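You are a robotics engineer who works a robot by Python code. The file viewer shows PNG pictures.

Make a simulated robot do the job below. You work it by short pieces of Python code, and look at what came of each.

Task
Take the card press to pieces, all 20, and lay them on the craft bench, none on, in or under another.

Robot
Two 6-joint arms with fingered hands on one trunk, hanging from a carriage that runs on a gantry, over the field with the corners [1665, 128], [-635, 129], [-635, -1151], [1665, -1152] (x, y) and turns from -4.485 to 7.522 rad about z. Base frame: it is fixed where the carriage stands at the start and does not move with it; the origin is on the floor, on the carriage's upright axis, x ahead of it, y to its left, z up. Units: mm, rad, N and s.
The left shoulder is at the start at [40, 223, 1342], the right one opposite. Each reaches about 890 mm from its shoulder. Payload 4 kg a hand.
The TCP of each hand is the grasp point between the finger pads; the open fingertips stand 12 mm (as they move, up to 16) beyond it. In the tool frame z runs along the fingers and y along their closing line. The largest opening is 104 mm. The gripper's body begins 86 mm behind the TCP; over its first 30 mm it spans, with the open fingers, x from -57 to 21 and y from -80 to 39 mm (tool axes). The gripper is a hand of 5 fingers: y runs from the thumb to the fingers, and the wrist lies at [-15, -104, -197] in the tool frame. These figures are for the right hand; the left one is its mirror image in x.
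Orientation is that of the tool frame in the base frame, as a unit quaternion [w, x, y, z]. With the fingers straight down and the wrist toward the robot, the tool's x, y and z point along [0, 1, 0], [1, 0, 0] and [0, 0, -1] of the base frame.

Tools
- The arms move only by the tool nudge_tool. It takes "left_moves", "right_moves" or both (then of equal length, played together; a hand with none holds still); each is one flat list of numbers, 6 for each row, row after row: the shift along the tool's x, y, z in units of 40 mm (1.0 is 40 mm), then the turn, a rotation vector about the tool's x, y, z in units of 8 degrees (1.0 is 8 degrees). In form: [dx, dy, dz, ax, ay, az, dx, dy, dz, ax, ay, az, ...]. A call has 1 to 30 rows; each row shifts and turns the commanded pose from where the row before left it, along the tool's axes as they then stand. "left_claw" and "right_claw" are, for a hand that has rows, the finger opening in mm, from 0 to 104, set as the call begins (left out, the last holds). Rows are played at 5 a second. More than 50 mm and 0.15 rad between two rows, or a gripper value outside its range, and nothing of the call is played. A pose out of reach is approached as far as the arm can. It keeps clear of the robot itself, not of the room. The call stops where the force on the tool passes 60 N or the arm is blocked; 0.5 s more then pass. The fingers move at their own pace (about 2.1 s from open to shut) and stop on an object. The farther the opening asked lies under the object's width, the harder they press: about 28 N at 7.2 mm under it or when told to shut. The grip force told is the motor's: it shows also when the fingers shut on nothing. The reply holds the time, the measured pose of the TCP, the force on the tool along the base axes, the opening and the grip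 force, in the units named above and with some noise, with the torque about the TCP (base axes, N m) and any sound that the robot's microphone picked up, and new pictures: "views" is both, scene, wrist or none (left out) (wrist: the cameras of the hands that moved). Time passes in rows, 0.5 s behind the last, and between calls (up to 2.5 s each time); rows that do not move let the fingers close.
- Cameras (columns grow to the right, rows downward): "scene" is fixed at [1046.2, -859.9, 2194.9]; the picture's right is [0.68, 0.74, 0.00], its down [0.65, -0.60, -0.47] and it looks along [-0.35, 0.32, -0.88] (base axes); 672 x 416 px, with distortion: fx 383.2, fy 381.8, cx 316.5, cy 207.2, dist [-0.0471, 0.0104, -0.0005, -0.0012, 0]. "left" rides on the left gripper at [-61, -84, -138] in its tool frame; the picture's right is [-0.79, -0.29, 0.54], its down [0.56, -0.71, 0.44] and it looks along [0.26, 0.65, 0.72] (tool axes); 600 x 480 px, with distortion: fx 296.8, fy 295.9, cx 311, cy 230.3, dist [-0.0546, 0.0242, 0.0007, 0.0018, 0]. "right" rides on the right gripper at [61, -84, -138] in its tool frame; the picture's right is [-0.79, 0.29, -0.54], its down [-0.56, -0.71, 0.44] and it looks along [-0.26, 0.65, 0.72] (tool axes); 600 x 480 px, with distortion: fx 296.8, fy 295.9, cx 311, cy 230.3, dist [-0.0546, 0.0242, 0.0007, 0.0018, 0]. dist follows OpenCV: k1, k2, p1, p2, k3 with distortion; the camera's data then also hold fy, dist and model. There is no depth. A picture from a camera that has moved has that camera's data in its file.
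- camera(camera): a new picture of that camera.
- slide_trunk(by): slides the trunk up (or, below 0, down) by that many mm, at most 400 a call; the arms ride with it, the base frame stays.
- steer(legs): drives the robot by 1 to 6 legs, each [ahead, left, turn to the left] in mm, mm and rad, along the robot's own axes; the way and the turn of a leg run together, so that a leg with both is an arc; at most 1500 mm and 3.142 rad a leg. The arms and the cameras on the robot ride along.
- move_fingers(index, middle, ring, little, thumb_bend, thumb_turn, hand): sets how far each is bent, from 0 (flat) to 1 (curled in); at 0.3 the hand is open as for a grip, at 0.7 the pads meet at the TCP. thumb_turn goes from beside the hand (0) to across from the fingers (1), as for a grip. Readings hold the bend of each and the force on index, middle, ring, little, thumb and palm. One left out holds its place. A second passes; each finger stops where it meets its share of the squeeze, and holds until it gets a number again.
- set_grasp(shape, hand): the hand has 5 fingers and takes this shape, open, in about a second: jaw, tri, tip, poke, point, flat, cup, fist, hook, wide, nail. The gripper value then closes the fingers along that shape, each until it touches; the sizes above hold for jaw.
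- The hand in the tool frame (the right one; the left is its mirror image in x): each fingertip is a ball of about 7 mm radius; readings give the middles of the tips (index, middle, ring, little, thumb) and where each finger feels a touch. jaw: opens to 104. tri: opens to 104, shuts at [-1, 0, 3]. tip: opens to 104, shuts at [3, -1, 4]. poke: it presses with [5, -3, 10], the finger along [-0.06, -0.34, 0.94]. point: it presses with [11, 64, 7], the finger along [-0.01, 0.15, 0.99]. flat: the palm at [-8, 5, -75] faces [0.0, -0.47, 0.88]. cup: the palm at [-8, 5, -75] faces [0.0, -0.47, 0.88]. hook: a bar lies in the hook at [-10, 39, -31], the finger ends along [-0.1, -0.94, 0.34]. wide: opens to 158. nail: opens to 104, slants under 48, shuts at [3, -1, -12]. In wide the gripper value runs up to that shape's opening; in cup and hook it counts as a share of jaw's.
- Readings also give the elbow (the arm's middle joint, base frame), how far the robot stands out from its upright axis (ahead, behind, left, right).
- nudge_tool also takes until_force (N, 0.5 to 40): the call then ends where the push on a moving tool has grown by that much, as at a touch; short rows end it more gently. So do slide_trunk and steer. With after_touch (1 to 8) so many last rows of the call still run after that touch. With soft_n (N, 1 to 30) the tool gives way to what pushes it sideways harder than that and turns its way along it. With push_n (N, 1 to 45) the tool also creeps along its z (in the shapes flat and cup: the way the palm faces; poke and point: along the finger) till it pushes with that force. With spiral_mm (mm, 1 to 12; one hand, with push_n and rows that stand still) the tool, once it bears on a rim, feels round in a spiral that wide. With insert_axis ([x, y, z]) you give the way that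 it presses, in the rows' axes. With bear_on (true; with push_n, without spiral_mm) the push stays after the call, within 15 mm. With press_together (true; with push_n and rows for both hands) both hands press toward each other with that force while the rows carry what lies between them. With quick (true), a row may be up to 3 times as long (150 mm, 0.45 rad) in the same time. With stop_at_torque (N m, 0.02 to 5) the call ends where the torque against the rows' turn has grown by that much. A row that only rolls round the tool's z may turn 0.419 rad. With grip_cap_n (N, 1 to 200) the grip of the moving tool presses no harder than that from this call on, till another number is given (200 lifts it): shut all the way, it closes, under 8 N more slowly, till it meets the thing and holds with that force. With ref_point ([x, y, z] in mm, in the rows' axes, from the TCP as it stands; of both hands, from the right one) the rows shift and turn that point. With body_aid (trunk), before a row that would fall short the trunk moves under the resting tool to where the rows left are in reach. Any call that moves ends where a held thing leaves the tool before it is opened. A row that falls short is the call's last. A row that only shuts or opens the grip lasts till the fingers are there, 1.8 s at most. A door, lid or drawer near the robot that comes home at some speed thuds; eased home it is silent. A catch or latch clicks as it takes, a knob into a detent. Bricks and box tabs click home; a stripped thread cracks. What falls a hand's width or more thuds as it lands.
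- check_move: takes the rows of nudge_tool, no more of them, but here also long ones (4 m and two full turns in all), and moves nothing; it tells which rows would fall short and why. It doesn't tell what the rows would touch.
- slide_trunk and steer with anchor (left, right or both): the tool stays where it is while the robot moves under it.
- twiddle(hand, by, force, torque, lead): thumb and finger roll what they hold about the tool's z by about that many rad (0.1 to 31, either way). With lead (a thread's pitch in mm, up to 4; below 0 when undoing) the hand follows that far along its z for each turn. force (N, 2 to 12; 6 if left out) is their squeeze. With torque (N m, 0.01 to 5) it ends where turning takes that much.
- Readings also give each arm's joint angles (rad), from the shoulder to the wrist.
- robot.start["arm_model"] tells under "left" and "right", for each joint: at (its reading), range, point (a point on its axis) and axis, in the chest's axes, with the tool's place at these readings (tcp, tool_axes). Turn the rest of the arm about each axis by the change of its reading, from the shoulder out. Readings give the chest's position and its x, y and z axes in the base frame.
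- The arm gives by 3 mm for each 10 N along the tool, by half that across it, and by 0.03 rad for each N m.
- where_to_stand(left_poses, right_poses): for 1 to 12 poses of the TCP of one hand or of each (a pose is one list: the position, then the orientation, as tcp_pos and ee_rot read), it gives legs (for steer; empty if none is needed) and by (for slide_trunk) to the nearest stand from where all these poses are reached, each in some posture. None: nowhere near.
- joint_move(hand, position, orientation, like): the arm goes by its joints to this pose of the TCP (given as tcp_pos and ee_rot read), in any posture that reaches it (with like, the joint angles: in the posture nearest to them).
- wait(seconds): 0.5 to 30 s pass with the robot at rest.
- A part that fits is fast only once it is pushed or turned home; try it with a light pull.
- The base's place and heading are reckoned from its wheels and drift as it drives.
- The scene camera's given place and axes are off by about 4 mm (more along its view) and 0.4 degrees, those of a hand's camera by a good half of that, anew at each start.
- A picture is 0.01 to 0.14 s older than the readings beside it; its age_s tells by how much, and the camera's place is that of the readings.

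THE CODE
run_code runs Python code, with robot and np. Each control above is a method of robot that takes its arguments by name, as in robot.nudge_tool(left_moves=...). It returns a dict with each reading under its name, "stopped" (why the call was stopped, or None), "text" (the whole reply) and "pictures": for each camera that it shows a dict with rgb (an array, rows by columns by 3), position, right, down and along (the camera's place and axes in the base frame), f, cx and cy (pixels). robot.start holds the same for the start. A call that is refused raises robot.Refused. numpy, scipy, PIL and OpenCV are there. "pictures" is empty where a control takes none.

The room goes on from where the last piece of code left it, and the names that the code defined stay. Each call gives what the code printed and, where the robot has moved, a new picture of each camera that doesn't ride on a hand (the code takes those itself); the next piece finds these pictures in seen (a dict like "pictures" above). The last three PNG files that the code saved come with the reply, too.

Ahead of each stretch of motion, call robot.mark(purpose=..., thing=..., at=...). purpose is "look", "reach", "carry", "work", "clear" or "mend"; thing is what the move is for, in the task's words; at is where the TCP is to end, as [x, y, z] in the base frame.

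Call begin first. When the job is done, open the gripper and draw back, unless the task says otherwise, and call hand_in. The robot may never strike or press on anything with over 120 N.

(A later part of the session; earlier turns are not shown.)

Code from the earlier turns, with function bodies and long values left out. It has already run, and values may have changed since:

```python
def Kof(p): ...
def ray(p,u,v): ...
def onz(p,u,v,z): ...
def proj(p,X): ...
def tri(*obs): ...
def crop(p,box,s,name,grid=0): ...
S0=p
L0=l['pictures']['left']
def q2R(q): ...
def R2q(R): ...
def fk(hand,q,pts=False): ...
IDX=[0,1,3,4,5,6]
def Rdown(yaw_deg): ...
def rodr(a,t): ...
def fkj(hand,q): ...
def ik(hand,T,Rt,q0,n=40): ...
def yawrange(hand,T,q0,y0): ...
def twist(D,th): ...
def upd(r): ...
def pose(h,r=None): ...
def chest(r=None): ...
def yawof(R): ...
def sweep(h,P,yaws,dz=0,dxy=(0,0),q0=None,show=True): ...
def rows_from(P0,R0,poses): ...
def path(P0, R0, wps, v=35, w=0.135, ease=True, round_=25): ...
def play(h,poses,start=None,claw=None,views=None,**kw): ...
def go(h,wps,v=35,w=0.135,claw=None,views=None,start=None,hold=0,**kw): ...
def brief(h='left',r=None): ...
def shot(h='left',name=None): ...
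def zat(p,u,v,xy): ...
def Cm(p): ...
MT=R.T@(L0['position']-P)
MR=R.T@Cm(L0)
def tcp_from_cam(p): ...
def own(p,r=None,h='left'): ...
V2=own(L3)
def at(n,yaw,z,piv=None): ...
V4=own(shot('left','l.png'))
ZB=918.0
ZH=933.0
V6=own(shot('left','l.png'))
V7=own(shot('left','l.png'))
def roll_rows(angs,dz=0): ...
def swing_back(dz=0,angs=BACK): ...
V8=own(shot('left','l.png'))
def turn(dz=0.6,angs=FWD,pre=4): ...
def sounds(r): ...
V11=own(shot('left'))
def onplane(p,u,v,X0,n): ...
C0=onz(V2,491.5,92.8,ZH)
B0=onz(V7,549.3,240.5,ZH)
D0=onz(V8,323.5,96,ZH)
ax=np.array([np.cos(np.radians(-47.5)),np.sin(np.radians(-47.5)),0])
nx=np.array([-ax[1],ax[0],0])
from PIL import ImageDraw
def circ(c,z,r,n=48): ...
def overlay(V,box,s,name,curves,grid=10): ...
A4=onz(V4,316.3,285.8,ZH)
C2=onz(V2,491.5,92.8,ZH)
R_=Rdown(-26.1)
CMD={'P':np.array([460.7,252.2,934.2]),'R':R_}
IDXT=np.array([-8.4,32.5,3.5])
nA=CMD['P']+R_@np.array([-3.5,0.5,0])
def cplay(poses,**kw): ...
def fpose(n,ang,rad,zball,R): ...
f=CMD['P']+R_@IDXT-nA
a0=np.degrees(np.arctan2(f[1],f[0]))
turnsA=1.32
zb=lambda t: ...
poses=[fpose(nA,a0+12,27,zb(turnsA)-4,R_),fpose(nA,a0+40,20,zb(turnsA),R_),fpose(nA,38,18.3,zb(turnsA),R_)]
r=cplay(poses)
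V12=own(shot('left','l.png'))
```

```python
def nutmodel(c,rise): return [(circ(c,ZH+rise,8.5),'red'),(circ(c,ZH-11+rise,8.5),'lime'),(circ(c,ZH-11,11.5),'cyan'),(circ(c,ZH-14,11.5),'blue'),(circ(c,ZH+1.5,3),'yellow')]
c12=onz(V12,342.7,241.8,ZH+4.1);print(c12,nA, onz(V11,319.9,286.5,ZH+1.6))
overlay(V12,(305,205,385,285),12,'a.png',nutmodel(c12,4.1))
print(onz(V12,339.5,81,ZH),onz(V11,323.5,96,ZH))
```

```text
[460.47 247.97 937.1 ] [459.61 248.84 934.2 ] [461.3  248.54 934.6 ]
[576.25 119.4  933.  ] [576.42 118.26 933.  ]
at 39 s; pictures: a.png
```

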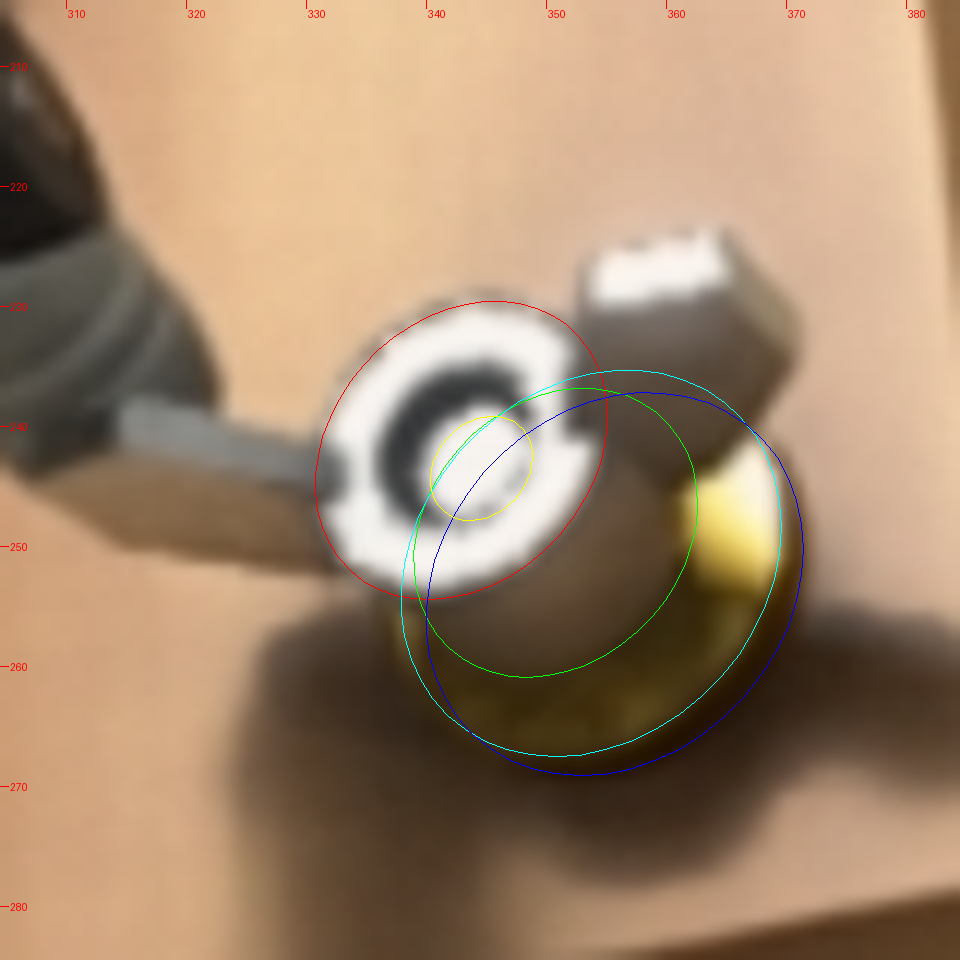

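```python
def spin(n,a_from,t_from,nturn,R,per=12,rad=18.3):
    N=int(round(nturn*per))
    return [fpose(n,a_from+360*nturn*i/N,rad,zb(t_from+nturn*i/N),R) for i in range(1,N+1)]
turnsA=3.3
r=cplay(spin(nA,38,turnsA,2.5,R_));brief();print(r['left_fingertips'][0],r.get('left_touch'))
V13=own(shot('left'));crop(V13,(260,180,380,300),8,'b.png',10)
r=cplay(spin(nA,218,turnsA+2.5,1.5,R_));brief();print(r['left_fingertips'][0],r.get('left_touch'))
turnsA=7.3
V14=own(shot('left'))
c14=nA+[0.86,-0.87,0]
overlay(V14,(305,205,385,285),12,'a.png',nutmodel(c14,1.25*turnsA))
```

```text
t 45.7 P [421.  258.3 949.5] yaw -26.1 z [-0.  0. -1.] w 54.6 grip 0.0 F [-0.5, 0.3, 0.2] T [0.01, 0.0, -0.02] ff [0.0, 0.0, 0.1, 0.0, 0.1, 0.1]
[-8.5, 33.2, 4.0] None
t 49.6 P [448.7 281.5 951.2] yaw -26.1 z [-0. -0. -1.] w 54.6 grip 0.0 F [-0.1, 0.6, -0.2] T [-0.03, -0.01, -0.01] ff [0.0, 0.1, 0.0, 0.1, 0.0, 0.0]
[-8.5, 33.2, 4.0] None
at 50 s; pictures: scene, b.png, a.png
```

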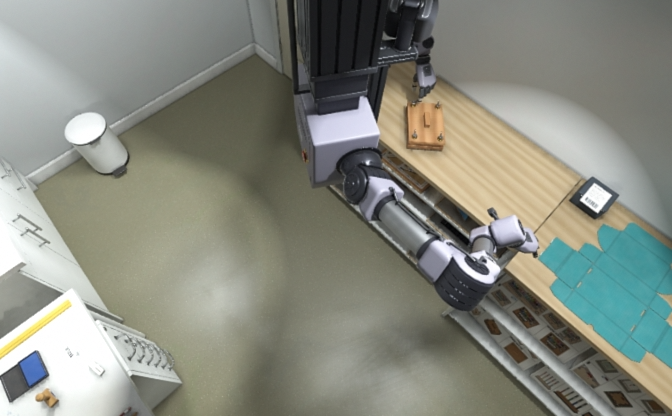

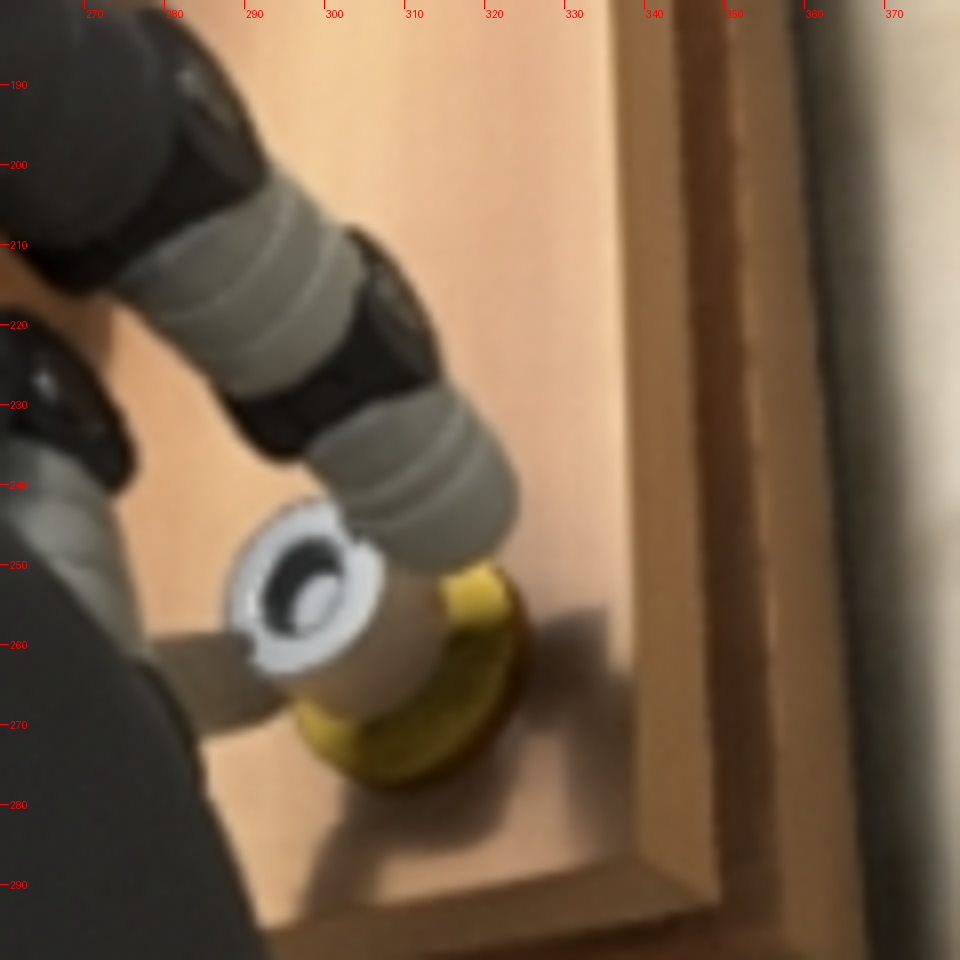

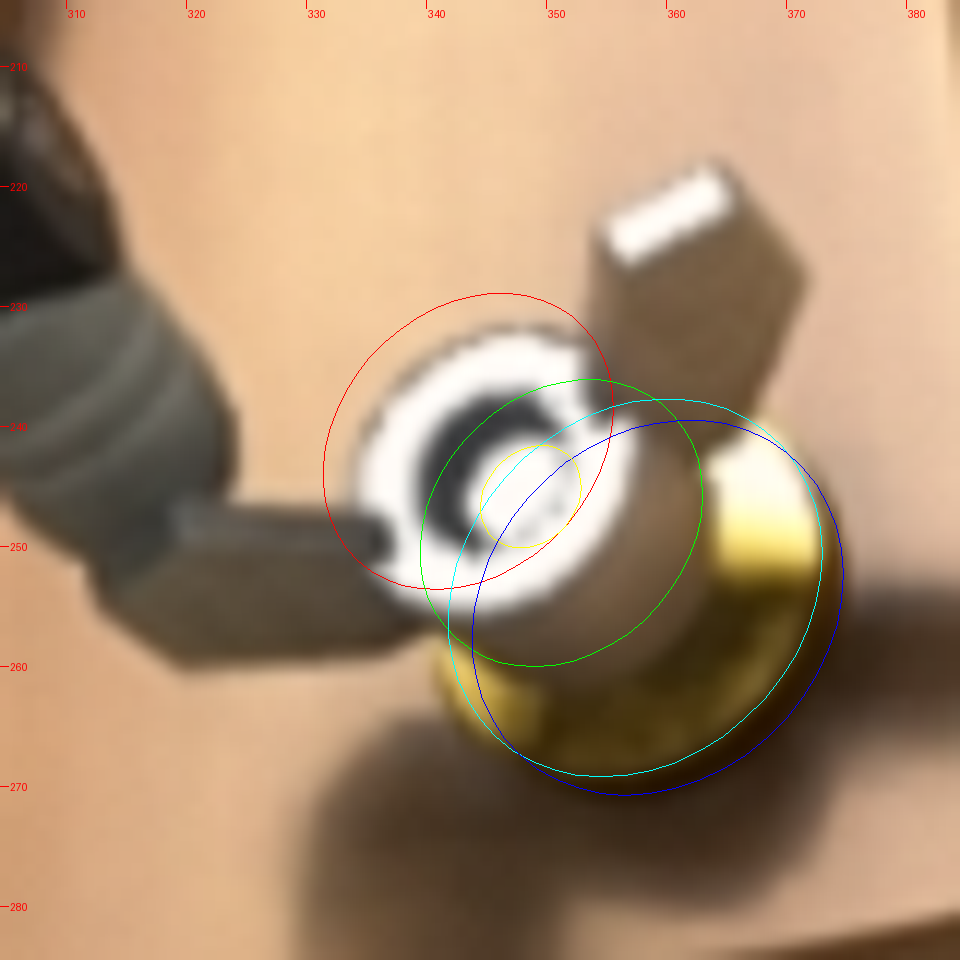

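```python
def cgo(wps,v=35,w=0.135,hold=0,pre=0,ease=True,**kw):
    ps=[(CMD['P'],CMD['R'])]*pre+path(CMD['P'],CMD['R'],wps,v,w,ease);ps+=[ps[-1]]*hold
    return cplay(ps,**kw)
PIV=np.array([-3.5,0.5,0])
robot.mark(purpose='reach',thing='wing nut',at=[float(x) for x in at(nA,-26.1,937.5)[0]])
r=cgo([at(nA,-26.1,937.5)],v=12);brief()
r=cplay([(CMD['P'],CMD['R'])],claw=0,grip_cap_n=10);brief();print(r['left_fingertips'],r.get('left_touch'))
robot.mark(purpose='carry',thing='wing nut',at=[float(x) for x in at(nA,-26.1,965)[0]])
r=cgo([at(nA,-26.1,955)],v=5,until_force=3.0);brief();print(r['left_fingertips'],r.get('left_touch'))
V15=own(shot('left','l.png'));crop(V15,(270,220,390,350),8,'a.png',10)
```

```text
t 50.7 P [461.1 251.1 936.8] yaw -26.1 z [-0.  0. -1.] w 54.6 grip 0.0 F [0.4, 0.0, -0.6] T [-0.03, 0.01, -0.03] ff [0.1, 0.0, 0.0, 0.0, 0.1, 0.0]
t 53.2 P [461.3 250.4 936.7] yaw -26.1 z [-0.  0. -1.] w 12.7 grip 10.4 F [0.3, -1.3, -0.2] T [0.02, -0.01, 0.02] ff [9.4, 0.0, 0.1, 0.0, 8.6, 0.0]
[[-5.5, 10.5, 4.8], [10.2, -4.1, -52.7], [25.6, -7.0, -59.4], [42.3, -8.8, -66.2], [1.1, -12.9, 2.0]] [[-4.3, 6.5, 3.9], None, None, None, [-1.2, -8.1, 2.6]]
t 54.6 P [461.1 252.  956. ] yaw -26.1 z [-0.  0. -1.] w 12.3 grip 9.8 F [-0.4, -0.1, 0.1] T [0.02, 0.0, 0.04] ff [9.2, 0.0, 0.0, 0.0, 9.0, 0.1]
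[[-5.5, 10.5, 4.8], [10.4, -3.6, -58.3], [26.7, -4.8, -66.0], [43.1, -7.5, -70.3], [1.1, -12.9, 2.0]] [[-5.1, 7.1, 4.4], None, None, None, [-1.5, -7.8, 2.0]]
at 55 s; pictures: scene, l.png, a.png
```

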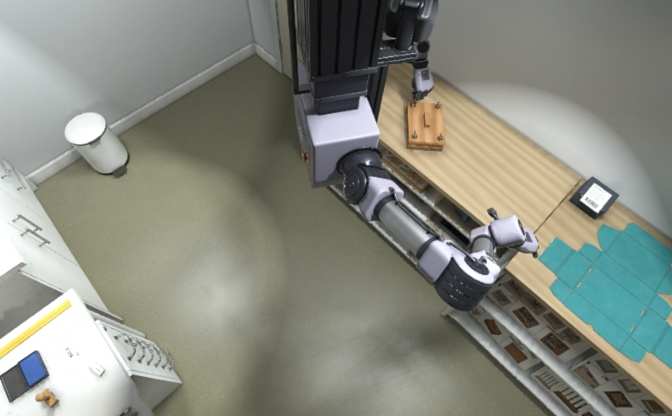

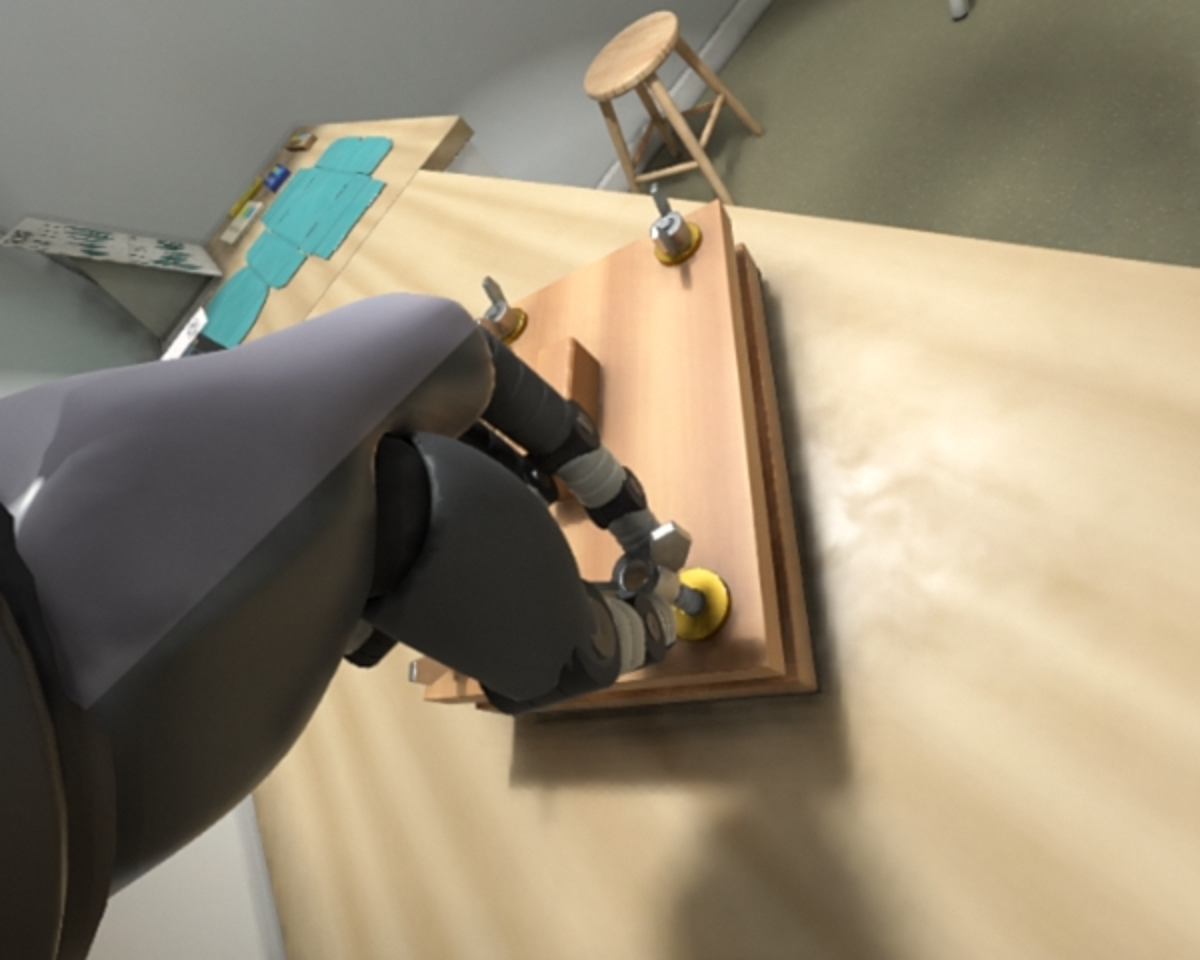

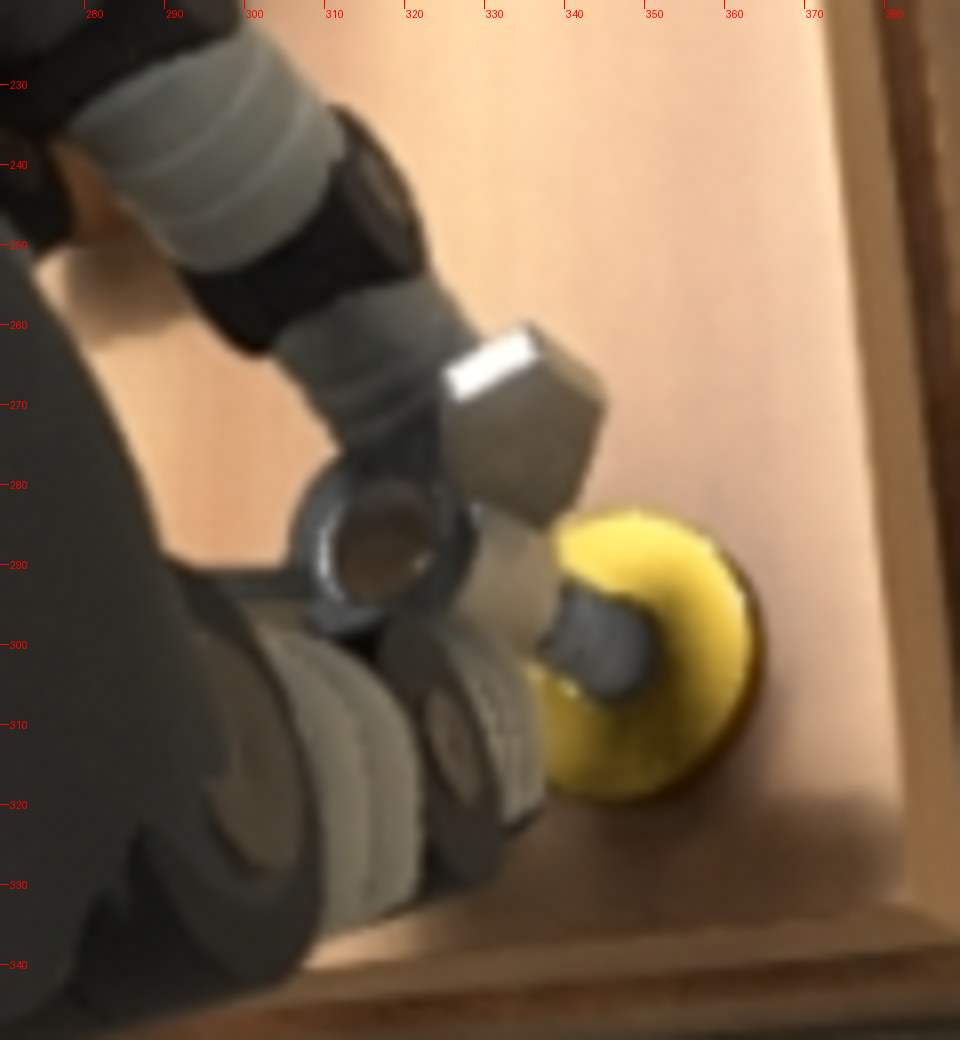

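```python
overlay(V15,(305,260,385,340),12,'a.png',nutmodel(nA+[0.86,-0.87,0],23.5))
# bench height from its corners seen in the hand views
print(tri((V15,211.5,85),(L0,446,52)))
print(tri((V7,282,49),(S0,381,39)))
for V,uvs in ((V15,[(391.5,336),(400,339),(405,343),(409,345.5)]),):
    c=onz(V,382.5,332.5,ZB);print(c)
crop(V15,(360,310,430,370),14,'b.png',10)
crop(V4,(325,320,385,370),14,'c.png',10)
```

```text
(array([1180.45,   40.44,  854.96]), [1.44, 1.44])
(array([ 14.9 , 541.82, 861.64]), [6.49, 6.49])
[431.23 250.37 918.  ]
at 55 s; pictures: a.png, b.png, c.png
```

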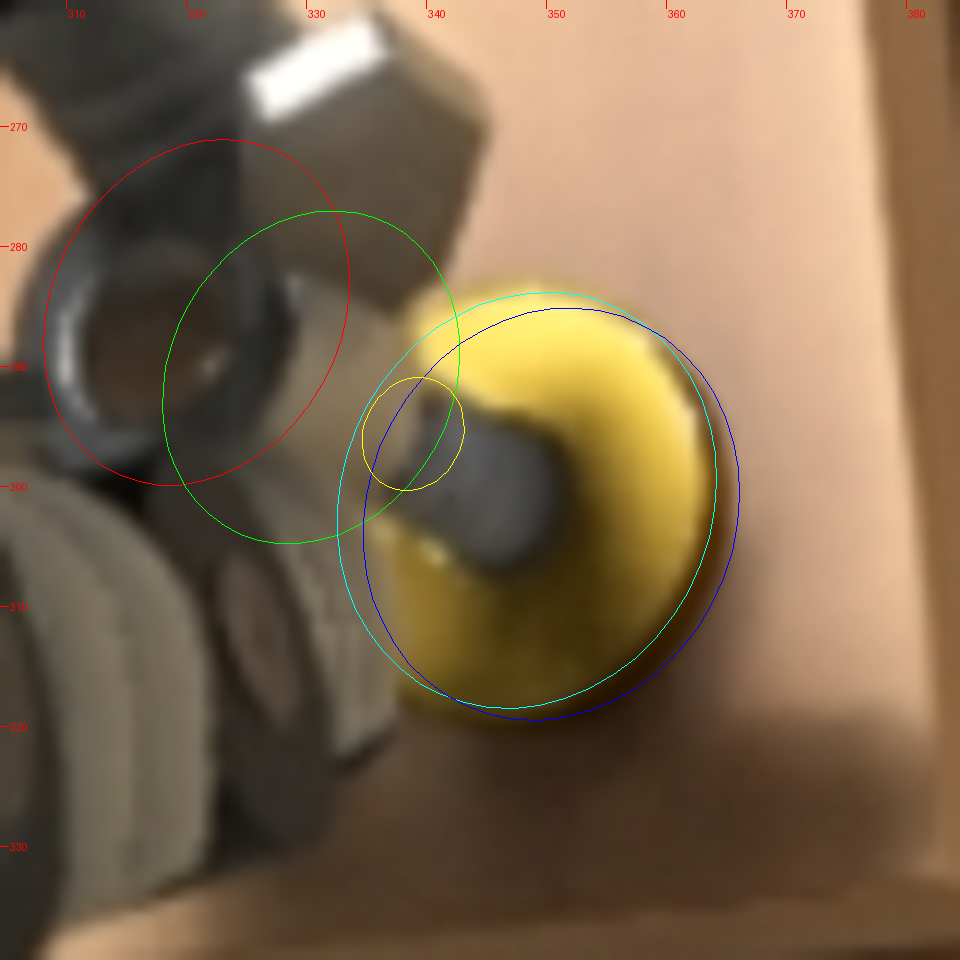

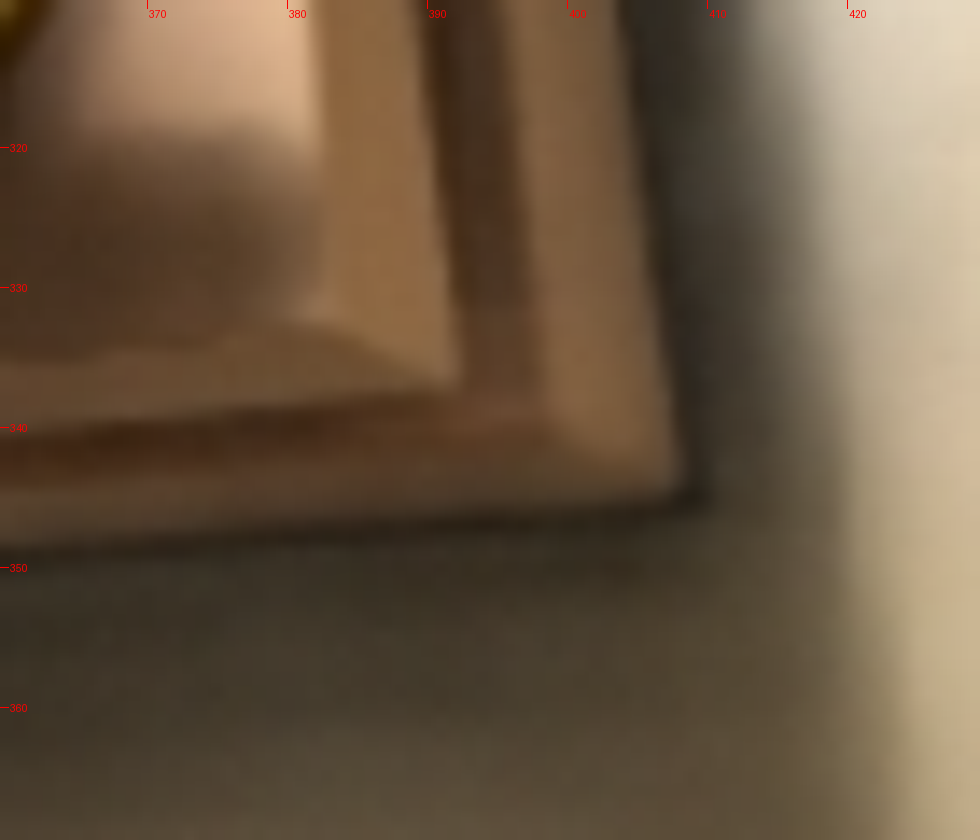

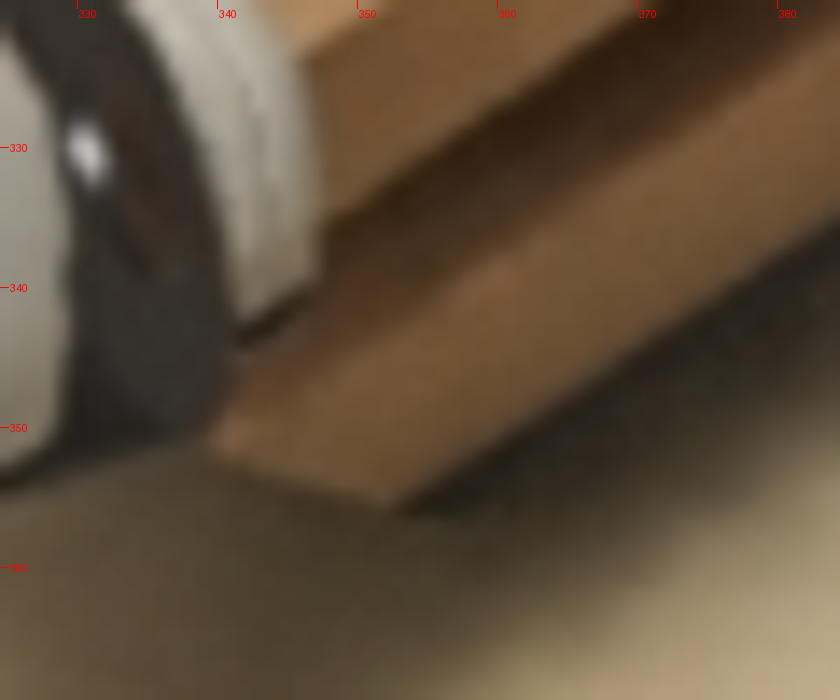

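```python
def reach(P,yaw,h='left'):
    c,C=chest();q,e=ik(h,C.T@(np.array(P)-c),C.T@Rdown(yaw),np.array([0.1,0.4,0,1.8,0.3,-1.3,0.1]),80);return round(e,1),q[IDX]
for x in (350,285,220):
    print(x,[(y,reach([x,y,872],45)[0]) for y in (130,200,270,340,410)])
sl=np.array([350,270.])
robot.mark(purpose='carry',thing='wing nut',at=[350,270,872])
r=cgo([at([440,252],-14,958),at([385,265],20,945),at(sl,42,905),at(sl,42,886)],v=25);brief()
r=cgo([at(sl,42,858)],v=4,until_force=2.0);brief();print(r['left_fingertips'],r.get('left_touch'))
V16=own(shot('left','l.png'));crop(V16,(270,220,390,350),8,'a.png',10)
```

```text
350 [(130, 0.0), (200, 0.0), (270, 0.0), (340, 0.0), (410, 0.0)]
285 [(130, 31.9), (200, 0.0), (270, 0.0), (340, 0.0), (410, 0.0)]
220 [(130, 75.1), (200, 44.9), (270, 0.0), (340, 0.0), (410, 0.0)]
t 57.3 P [347.9 271.7 885.7] yaw 42.2 z [-0. -0. -1.] w 12.2 grip 10.8 F [-0.3, 0.9, 0.5] T [0.0, -0.01, -0.01] ff [9.1, 0.0, 0.0, 0.0, 9.1, 0.1]
STOPPED: stopped in row 6 (left hand): the force on the tool changed by as much as was asked; the commanded pose now lies on the row's line, as far along as the tool got
t 59.0 P [347.4 272.4 871.4] yaw 42.1 z [-0. -0. -1.] w 12.4 grip 10.2 F [0.0, 0.1, 0.6] T [0.01, -0.01, -0.05] ff [10.2, 0.0, 0.1, 0.1, 9.6, 0.0]
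[[-5.5, 10.5, 4.8], [10.4, -3.6, -58.3], [26.7, -4.8, -66.0], [43.1, -7.5, -70.3], [0.0, -14.7, 3.4]] [[-5.2, 7.2, 3.8], None, None, None, [-2.5, -8.7, 3.6]]
at 59 s; pictures: scene, l.png, a.png
```

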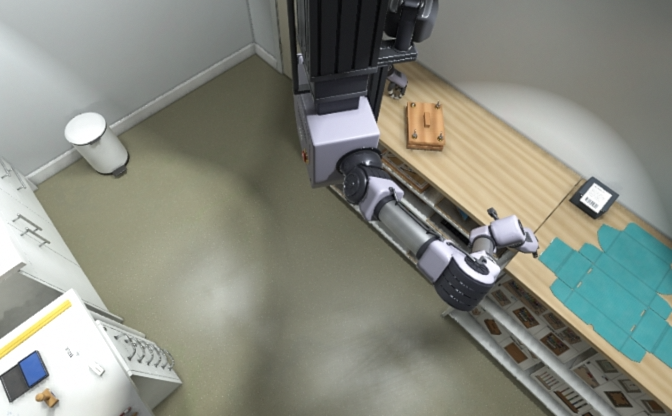

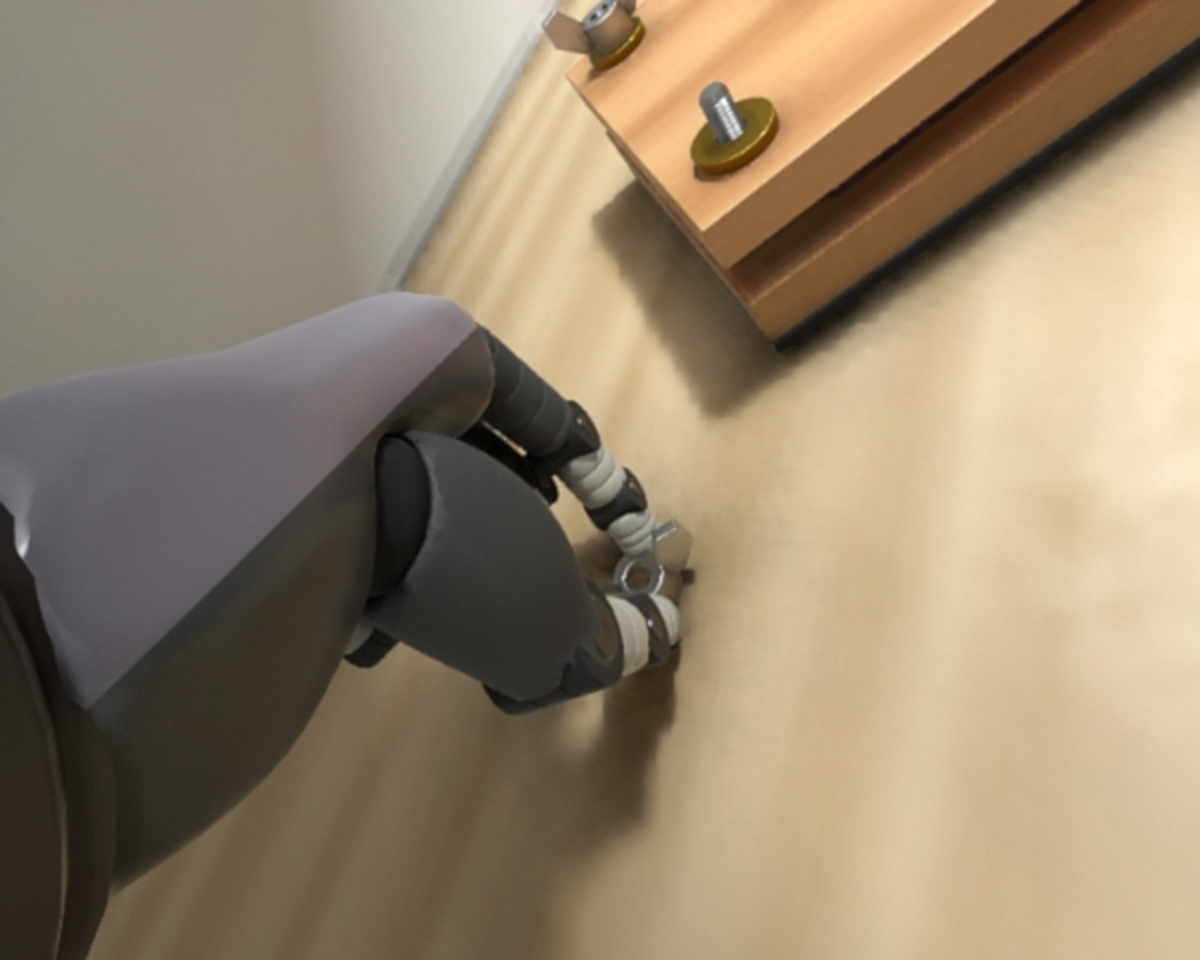

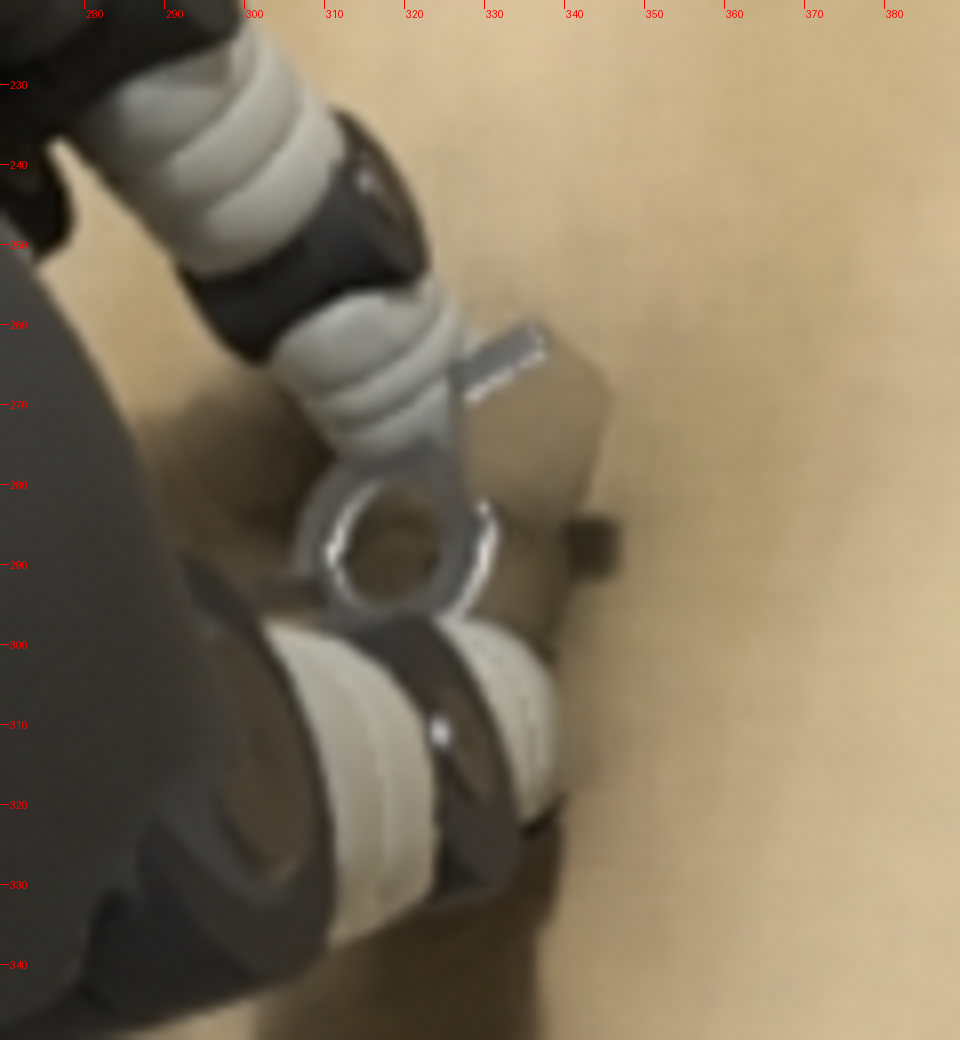

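```python
ZT=860.0
def toolpt(u,v,z):
    V=dict(L0,position=MT,right=MR[:,0],down=MR[:,1],along=MR[:,2]);return onz(V,u,v,z)
print(toolpt(318.7,286,-1),toolpt(319,286,-1.5))
crop(V16,(330,0,560,190),4,'b.png',10)
PLACED={'nutA':np.array([350,270.])}
nB=np.array([540.3,322.5,0])
robot.mark(purpose='clear',thing='wing nut',at=[350,270,910])
P0=CMD['P'].copy()
r=cgo([(P0+[0,0,30],CMD['R'])],pre=2,claw=34,v=25,ease=False)
robot.mark(purpose='reach',thing='wing nut',at=[float(x) for x in at(nB,42,932.5)[0]])
r=cgo([at([400,295],42,965),at([490,318],42,975),at(nB,42,960)],v=35);brief()
V17=own(shot('left','l.png'));crop(V17,(290,240,390,340),9,'a.png',10)
```

```text
[-2.84  1.14 -1.  ] [-3.22  0.73 -1.5 ]
t 63.3 P [537.  324.6 961.5] yaw 42.1 z [-0. -0. -1.] w 31.5 grip 0.1 F [-0.4, 1.0, 0.7] T [0.01, -0.01, -0.01] ff [0.1, 0.1, 0.1, 0.1, 0.1, 0.1]
at 63 s; pictures: scene, b.png, l.png, a.png
```

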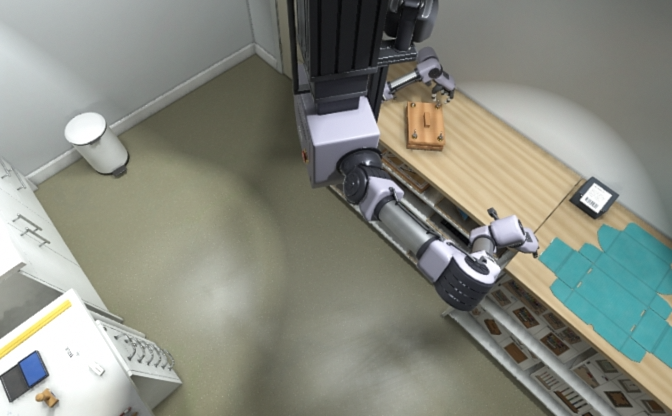

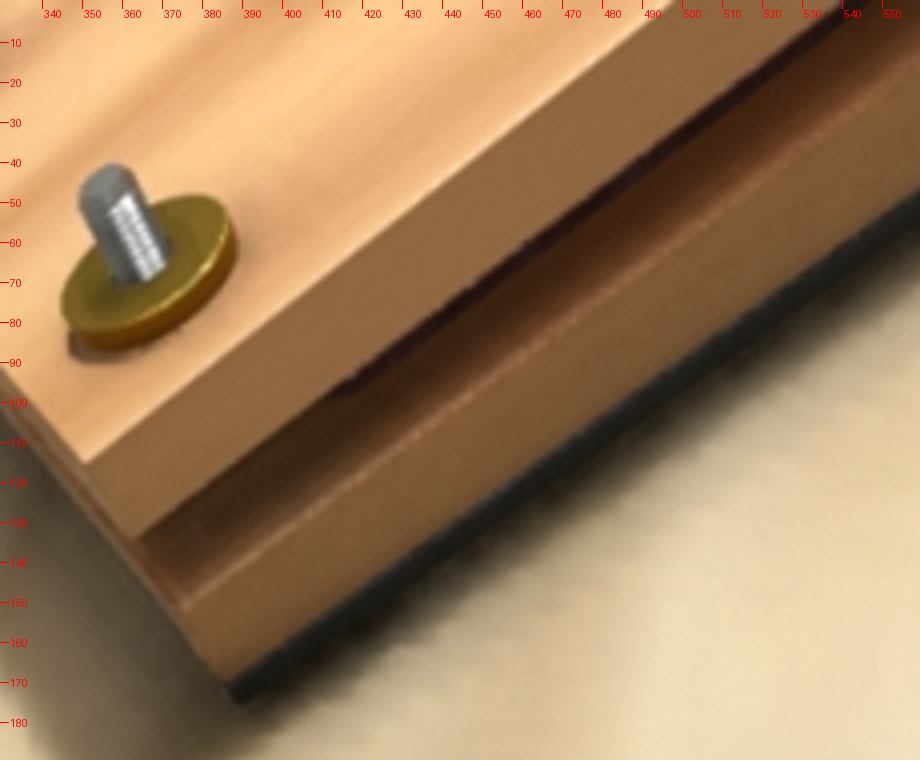

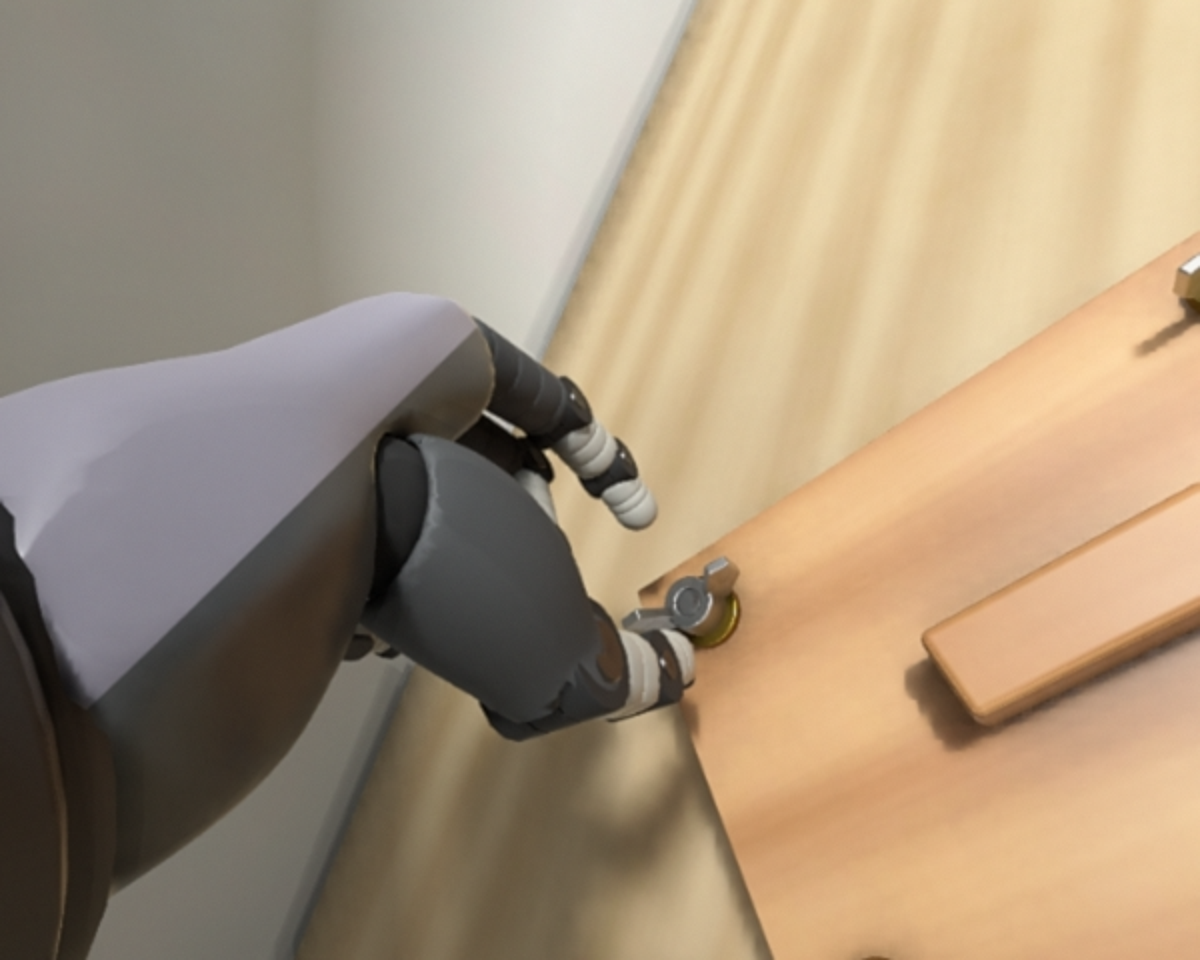

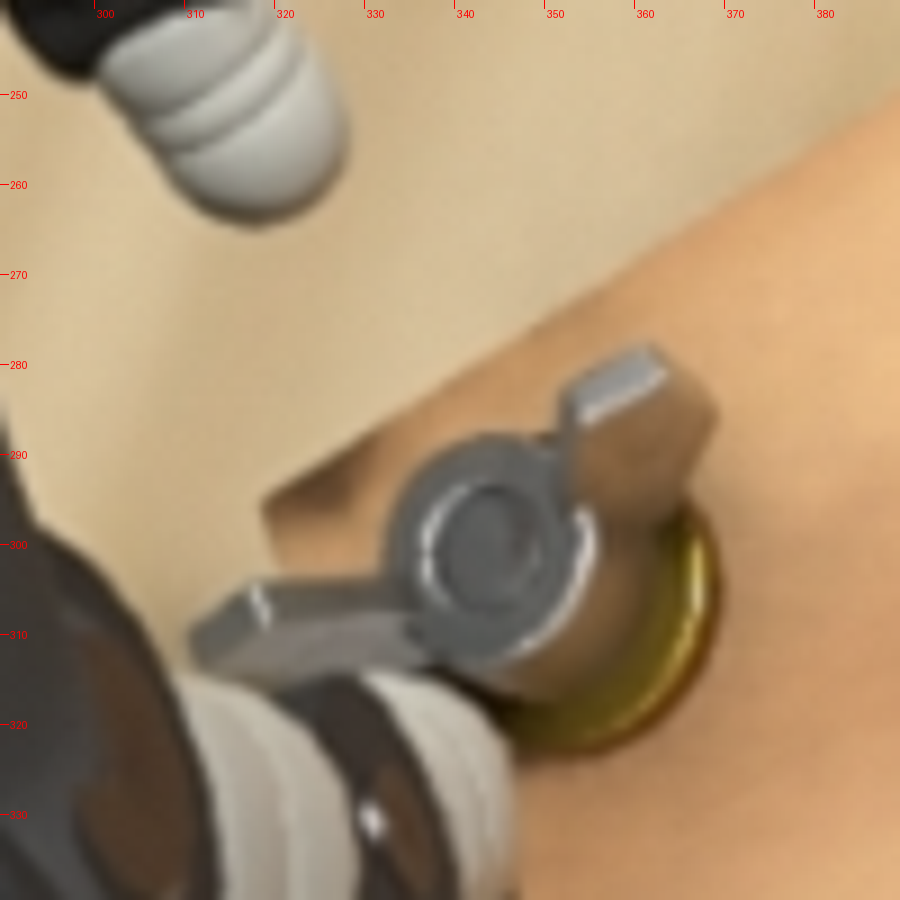

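```python
def cv(p):
    q=dict(p);C=CMD['R']@MR;q.update(position=CMD['P']+CMD['R']@MT,right=C[:,0],down=C[:,1],along=C[:,2],tcp=CMD['P'].copy(),R=CMD['R']);return q
V17c=cv(V17)
nB=onz(V17c,344,300.4,ZH);print(nB,onz(V17,344,300.4,ZH),CMD['P'])
print(tri((V17,461,319),(V2,390,209),(V6,403.5,165.5),(V7,464.5,389.5)))
print(tri((V17,491,362),(V2,400.5,226.5),(V6,406,194),(V7,406,390)))
print(tri((V2,466,157),(V6,555.5,122.5)),tri((V2,482.5,171),(V6,568.5,155)))
```

```text
[539.82 321.56 933.  ] [539.36 322.2  933.  ] [537.59 324.77 960.  ]
(array([544.62, 253.7 , 938.02]), [1.74, 0.63, 0.8, 1.01])
(array([528.9 , 239.24, 939.96]), [2.33, 0.8, 1.51, 1.08])
(array([592.9 , 203.27, 937.  ]), [0.59, 0.59]) (array([582.26, 191.5 , 932.07]), [0.35, 0.35])
at 63 s; pictures: none, as the robot has not moved
```

```python
IDXT=np.array([-8.7,30.2,3.8])
def loosen(n,y0,y1):
    r=cgo([at(n,y0,932.5)],v=15);brief()
    robot.mark(purpose='work',thing='wing nut',at=[float(x) for x in at(n,y1,932.5)[0]])
    ps=[(CMD['P'],CMD['R'])]*4+[at(n,y,932.5) for y in np.linspace(y0,y1,int(np.ceil(abs(y1-y0)/7.6))+1)[1:]]
    r=cplay(ps,claw=0,grip_cap_n=14);brief();print(r['left_fingertips'],r.get('left_touch'))
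    return r
def spinoff(n,yaw,wing,k=5,t0=0.08):
    R=Rdown(yaw);a0=yaw-10;ac=wing-30
    while ac<a0+20: ac+=180
    while ac>a0+200: ac-=180
    ae=yaw+60+360*k
    ps=[(CMD['P'],CMD['R'])]*2+[fpose(n,a0+(ac-a0)*.2,25,zb(t0)-4,R),fpose(n,a0+(ac-a0)*.6,20,zb(t0),R),fpose(n,ac,18.7,zb(t0),R)]
    N=int(np.ceil((ae-ac)/33.))
    for i in range(1,N+1):
        a=ac+(ae-ac)*i/N;ps.append(fpose(n,a,18.7,zb(min(4.4,t0+(a-ac)/360)),R))
    print('rows',len(ps),'turns',t0+(ae-ac)/360)
    for i in range(0,len(ps),30):
        r=cplay(ps[i:i+30],claw=48 if i==0 else None);brief();print(r['left_fingertips'][0],r.get('left_touch'))
        if r.get('stopped'):break
    return r
r=loosen(nB,22,52)
V18=cv(shot('left'));crop(V18,(270,220,390,350),7,'b.png',10)
```

```text
t 64.5 P [537.2 323.6 932.7] yaw 22.2 z [ 0.  0. -1.] w 31.5 grip 0.0 F [0.3, -0.1, -0.1] T [0.01, 0.02, 0.0] ff [0.1, 0.1, 0.0, 0.0, 0.0, 0.1]
t 67.7 P [539.3 321.  933.4] yaw 52.1 z [ 0.01  0.   -1.  ] w 8.6 grip 14.1 F [5.9, -1.9, 0.7] T [0.03, -0.04, -0.02] ff [17.4, 0.0, 0.1, 0.1, 12.6, 0.0]
[[-6.0, 11.5, 4.1], [10.2, -1.8, -59.1], [27.4, -4.7, -66.5], [43.8, -6.6, -69.9], [0.8, -11.7, 3.2]] [[-4.0, 8.6, 4.1], None, None, None, [1.4, -7.8, 2.6]]
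at 68 s; pictures: scene, b.png
```

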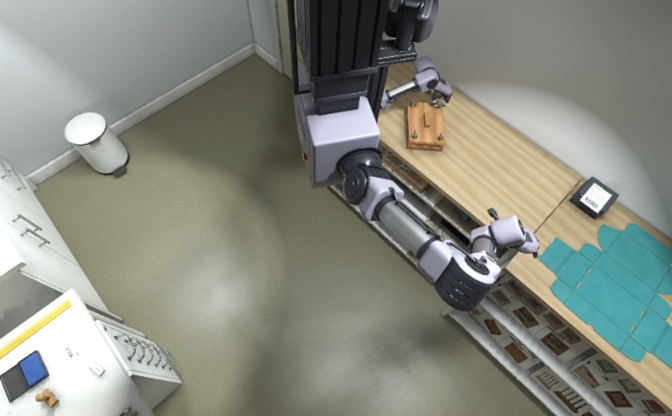

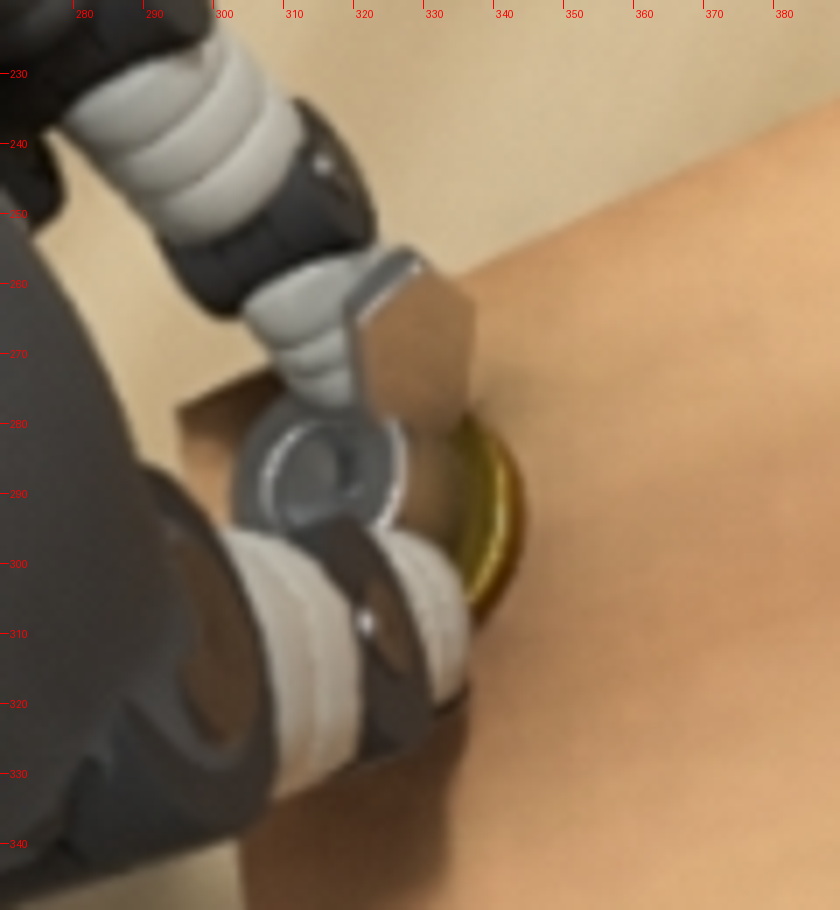

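```python
n2=onz(V18,315.2,288,ZH)+np.array(r['left_ft_force'])*[.15,.15,0];print(n2,nB)
nB=0.7*n2+0.3*nB
r=spinoff(nB,52,160)
V19=cv(shot('left'))
overlay(V19,(305,205,385,285),12,'a.png',nutmodel(nB,5.5))
```

```text
[538.73 324.19 933.  ] [539.82 321.56 933.  ]
rows 59 turns 5.03
t 76.4 P [501.3 288.8 945.2] yaw 52.1 z [ 0.    0.01 -1.  ] w 49.2 grip 0.1 F [-2.5, 2.3, 0.8] T [-0.02, -0.02, 0.07] ff [1.9, 0.0, 0.1, 0.1, 0.0, 0.0]
[-8.8, 30.5, 4.7] [[-13.8, 35.7, 0.4], None, None, None, None]
t 82.7 P [505.1 321.6 948. ] yaw 51.9 z [ 0.  0. -1.] w 47.1 grip 0.2 F [0.6, 0.3, 0.7] T [0.0, 0.02, -0.03] ff [0.0, 0.0, 0.0, 0.1, 0.0, 0.0]
[-8.8, 30.5, 4.7] None
at 83 s; pictures: scene, a.png
```

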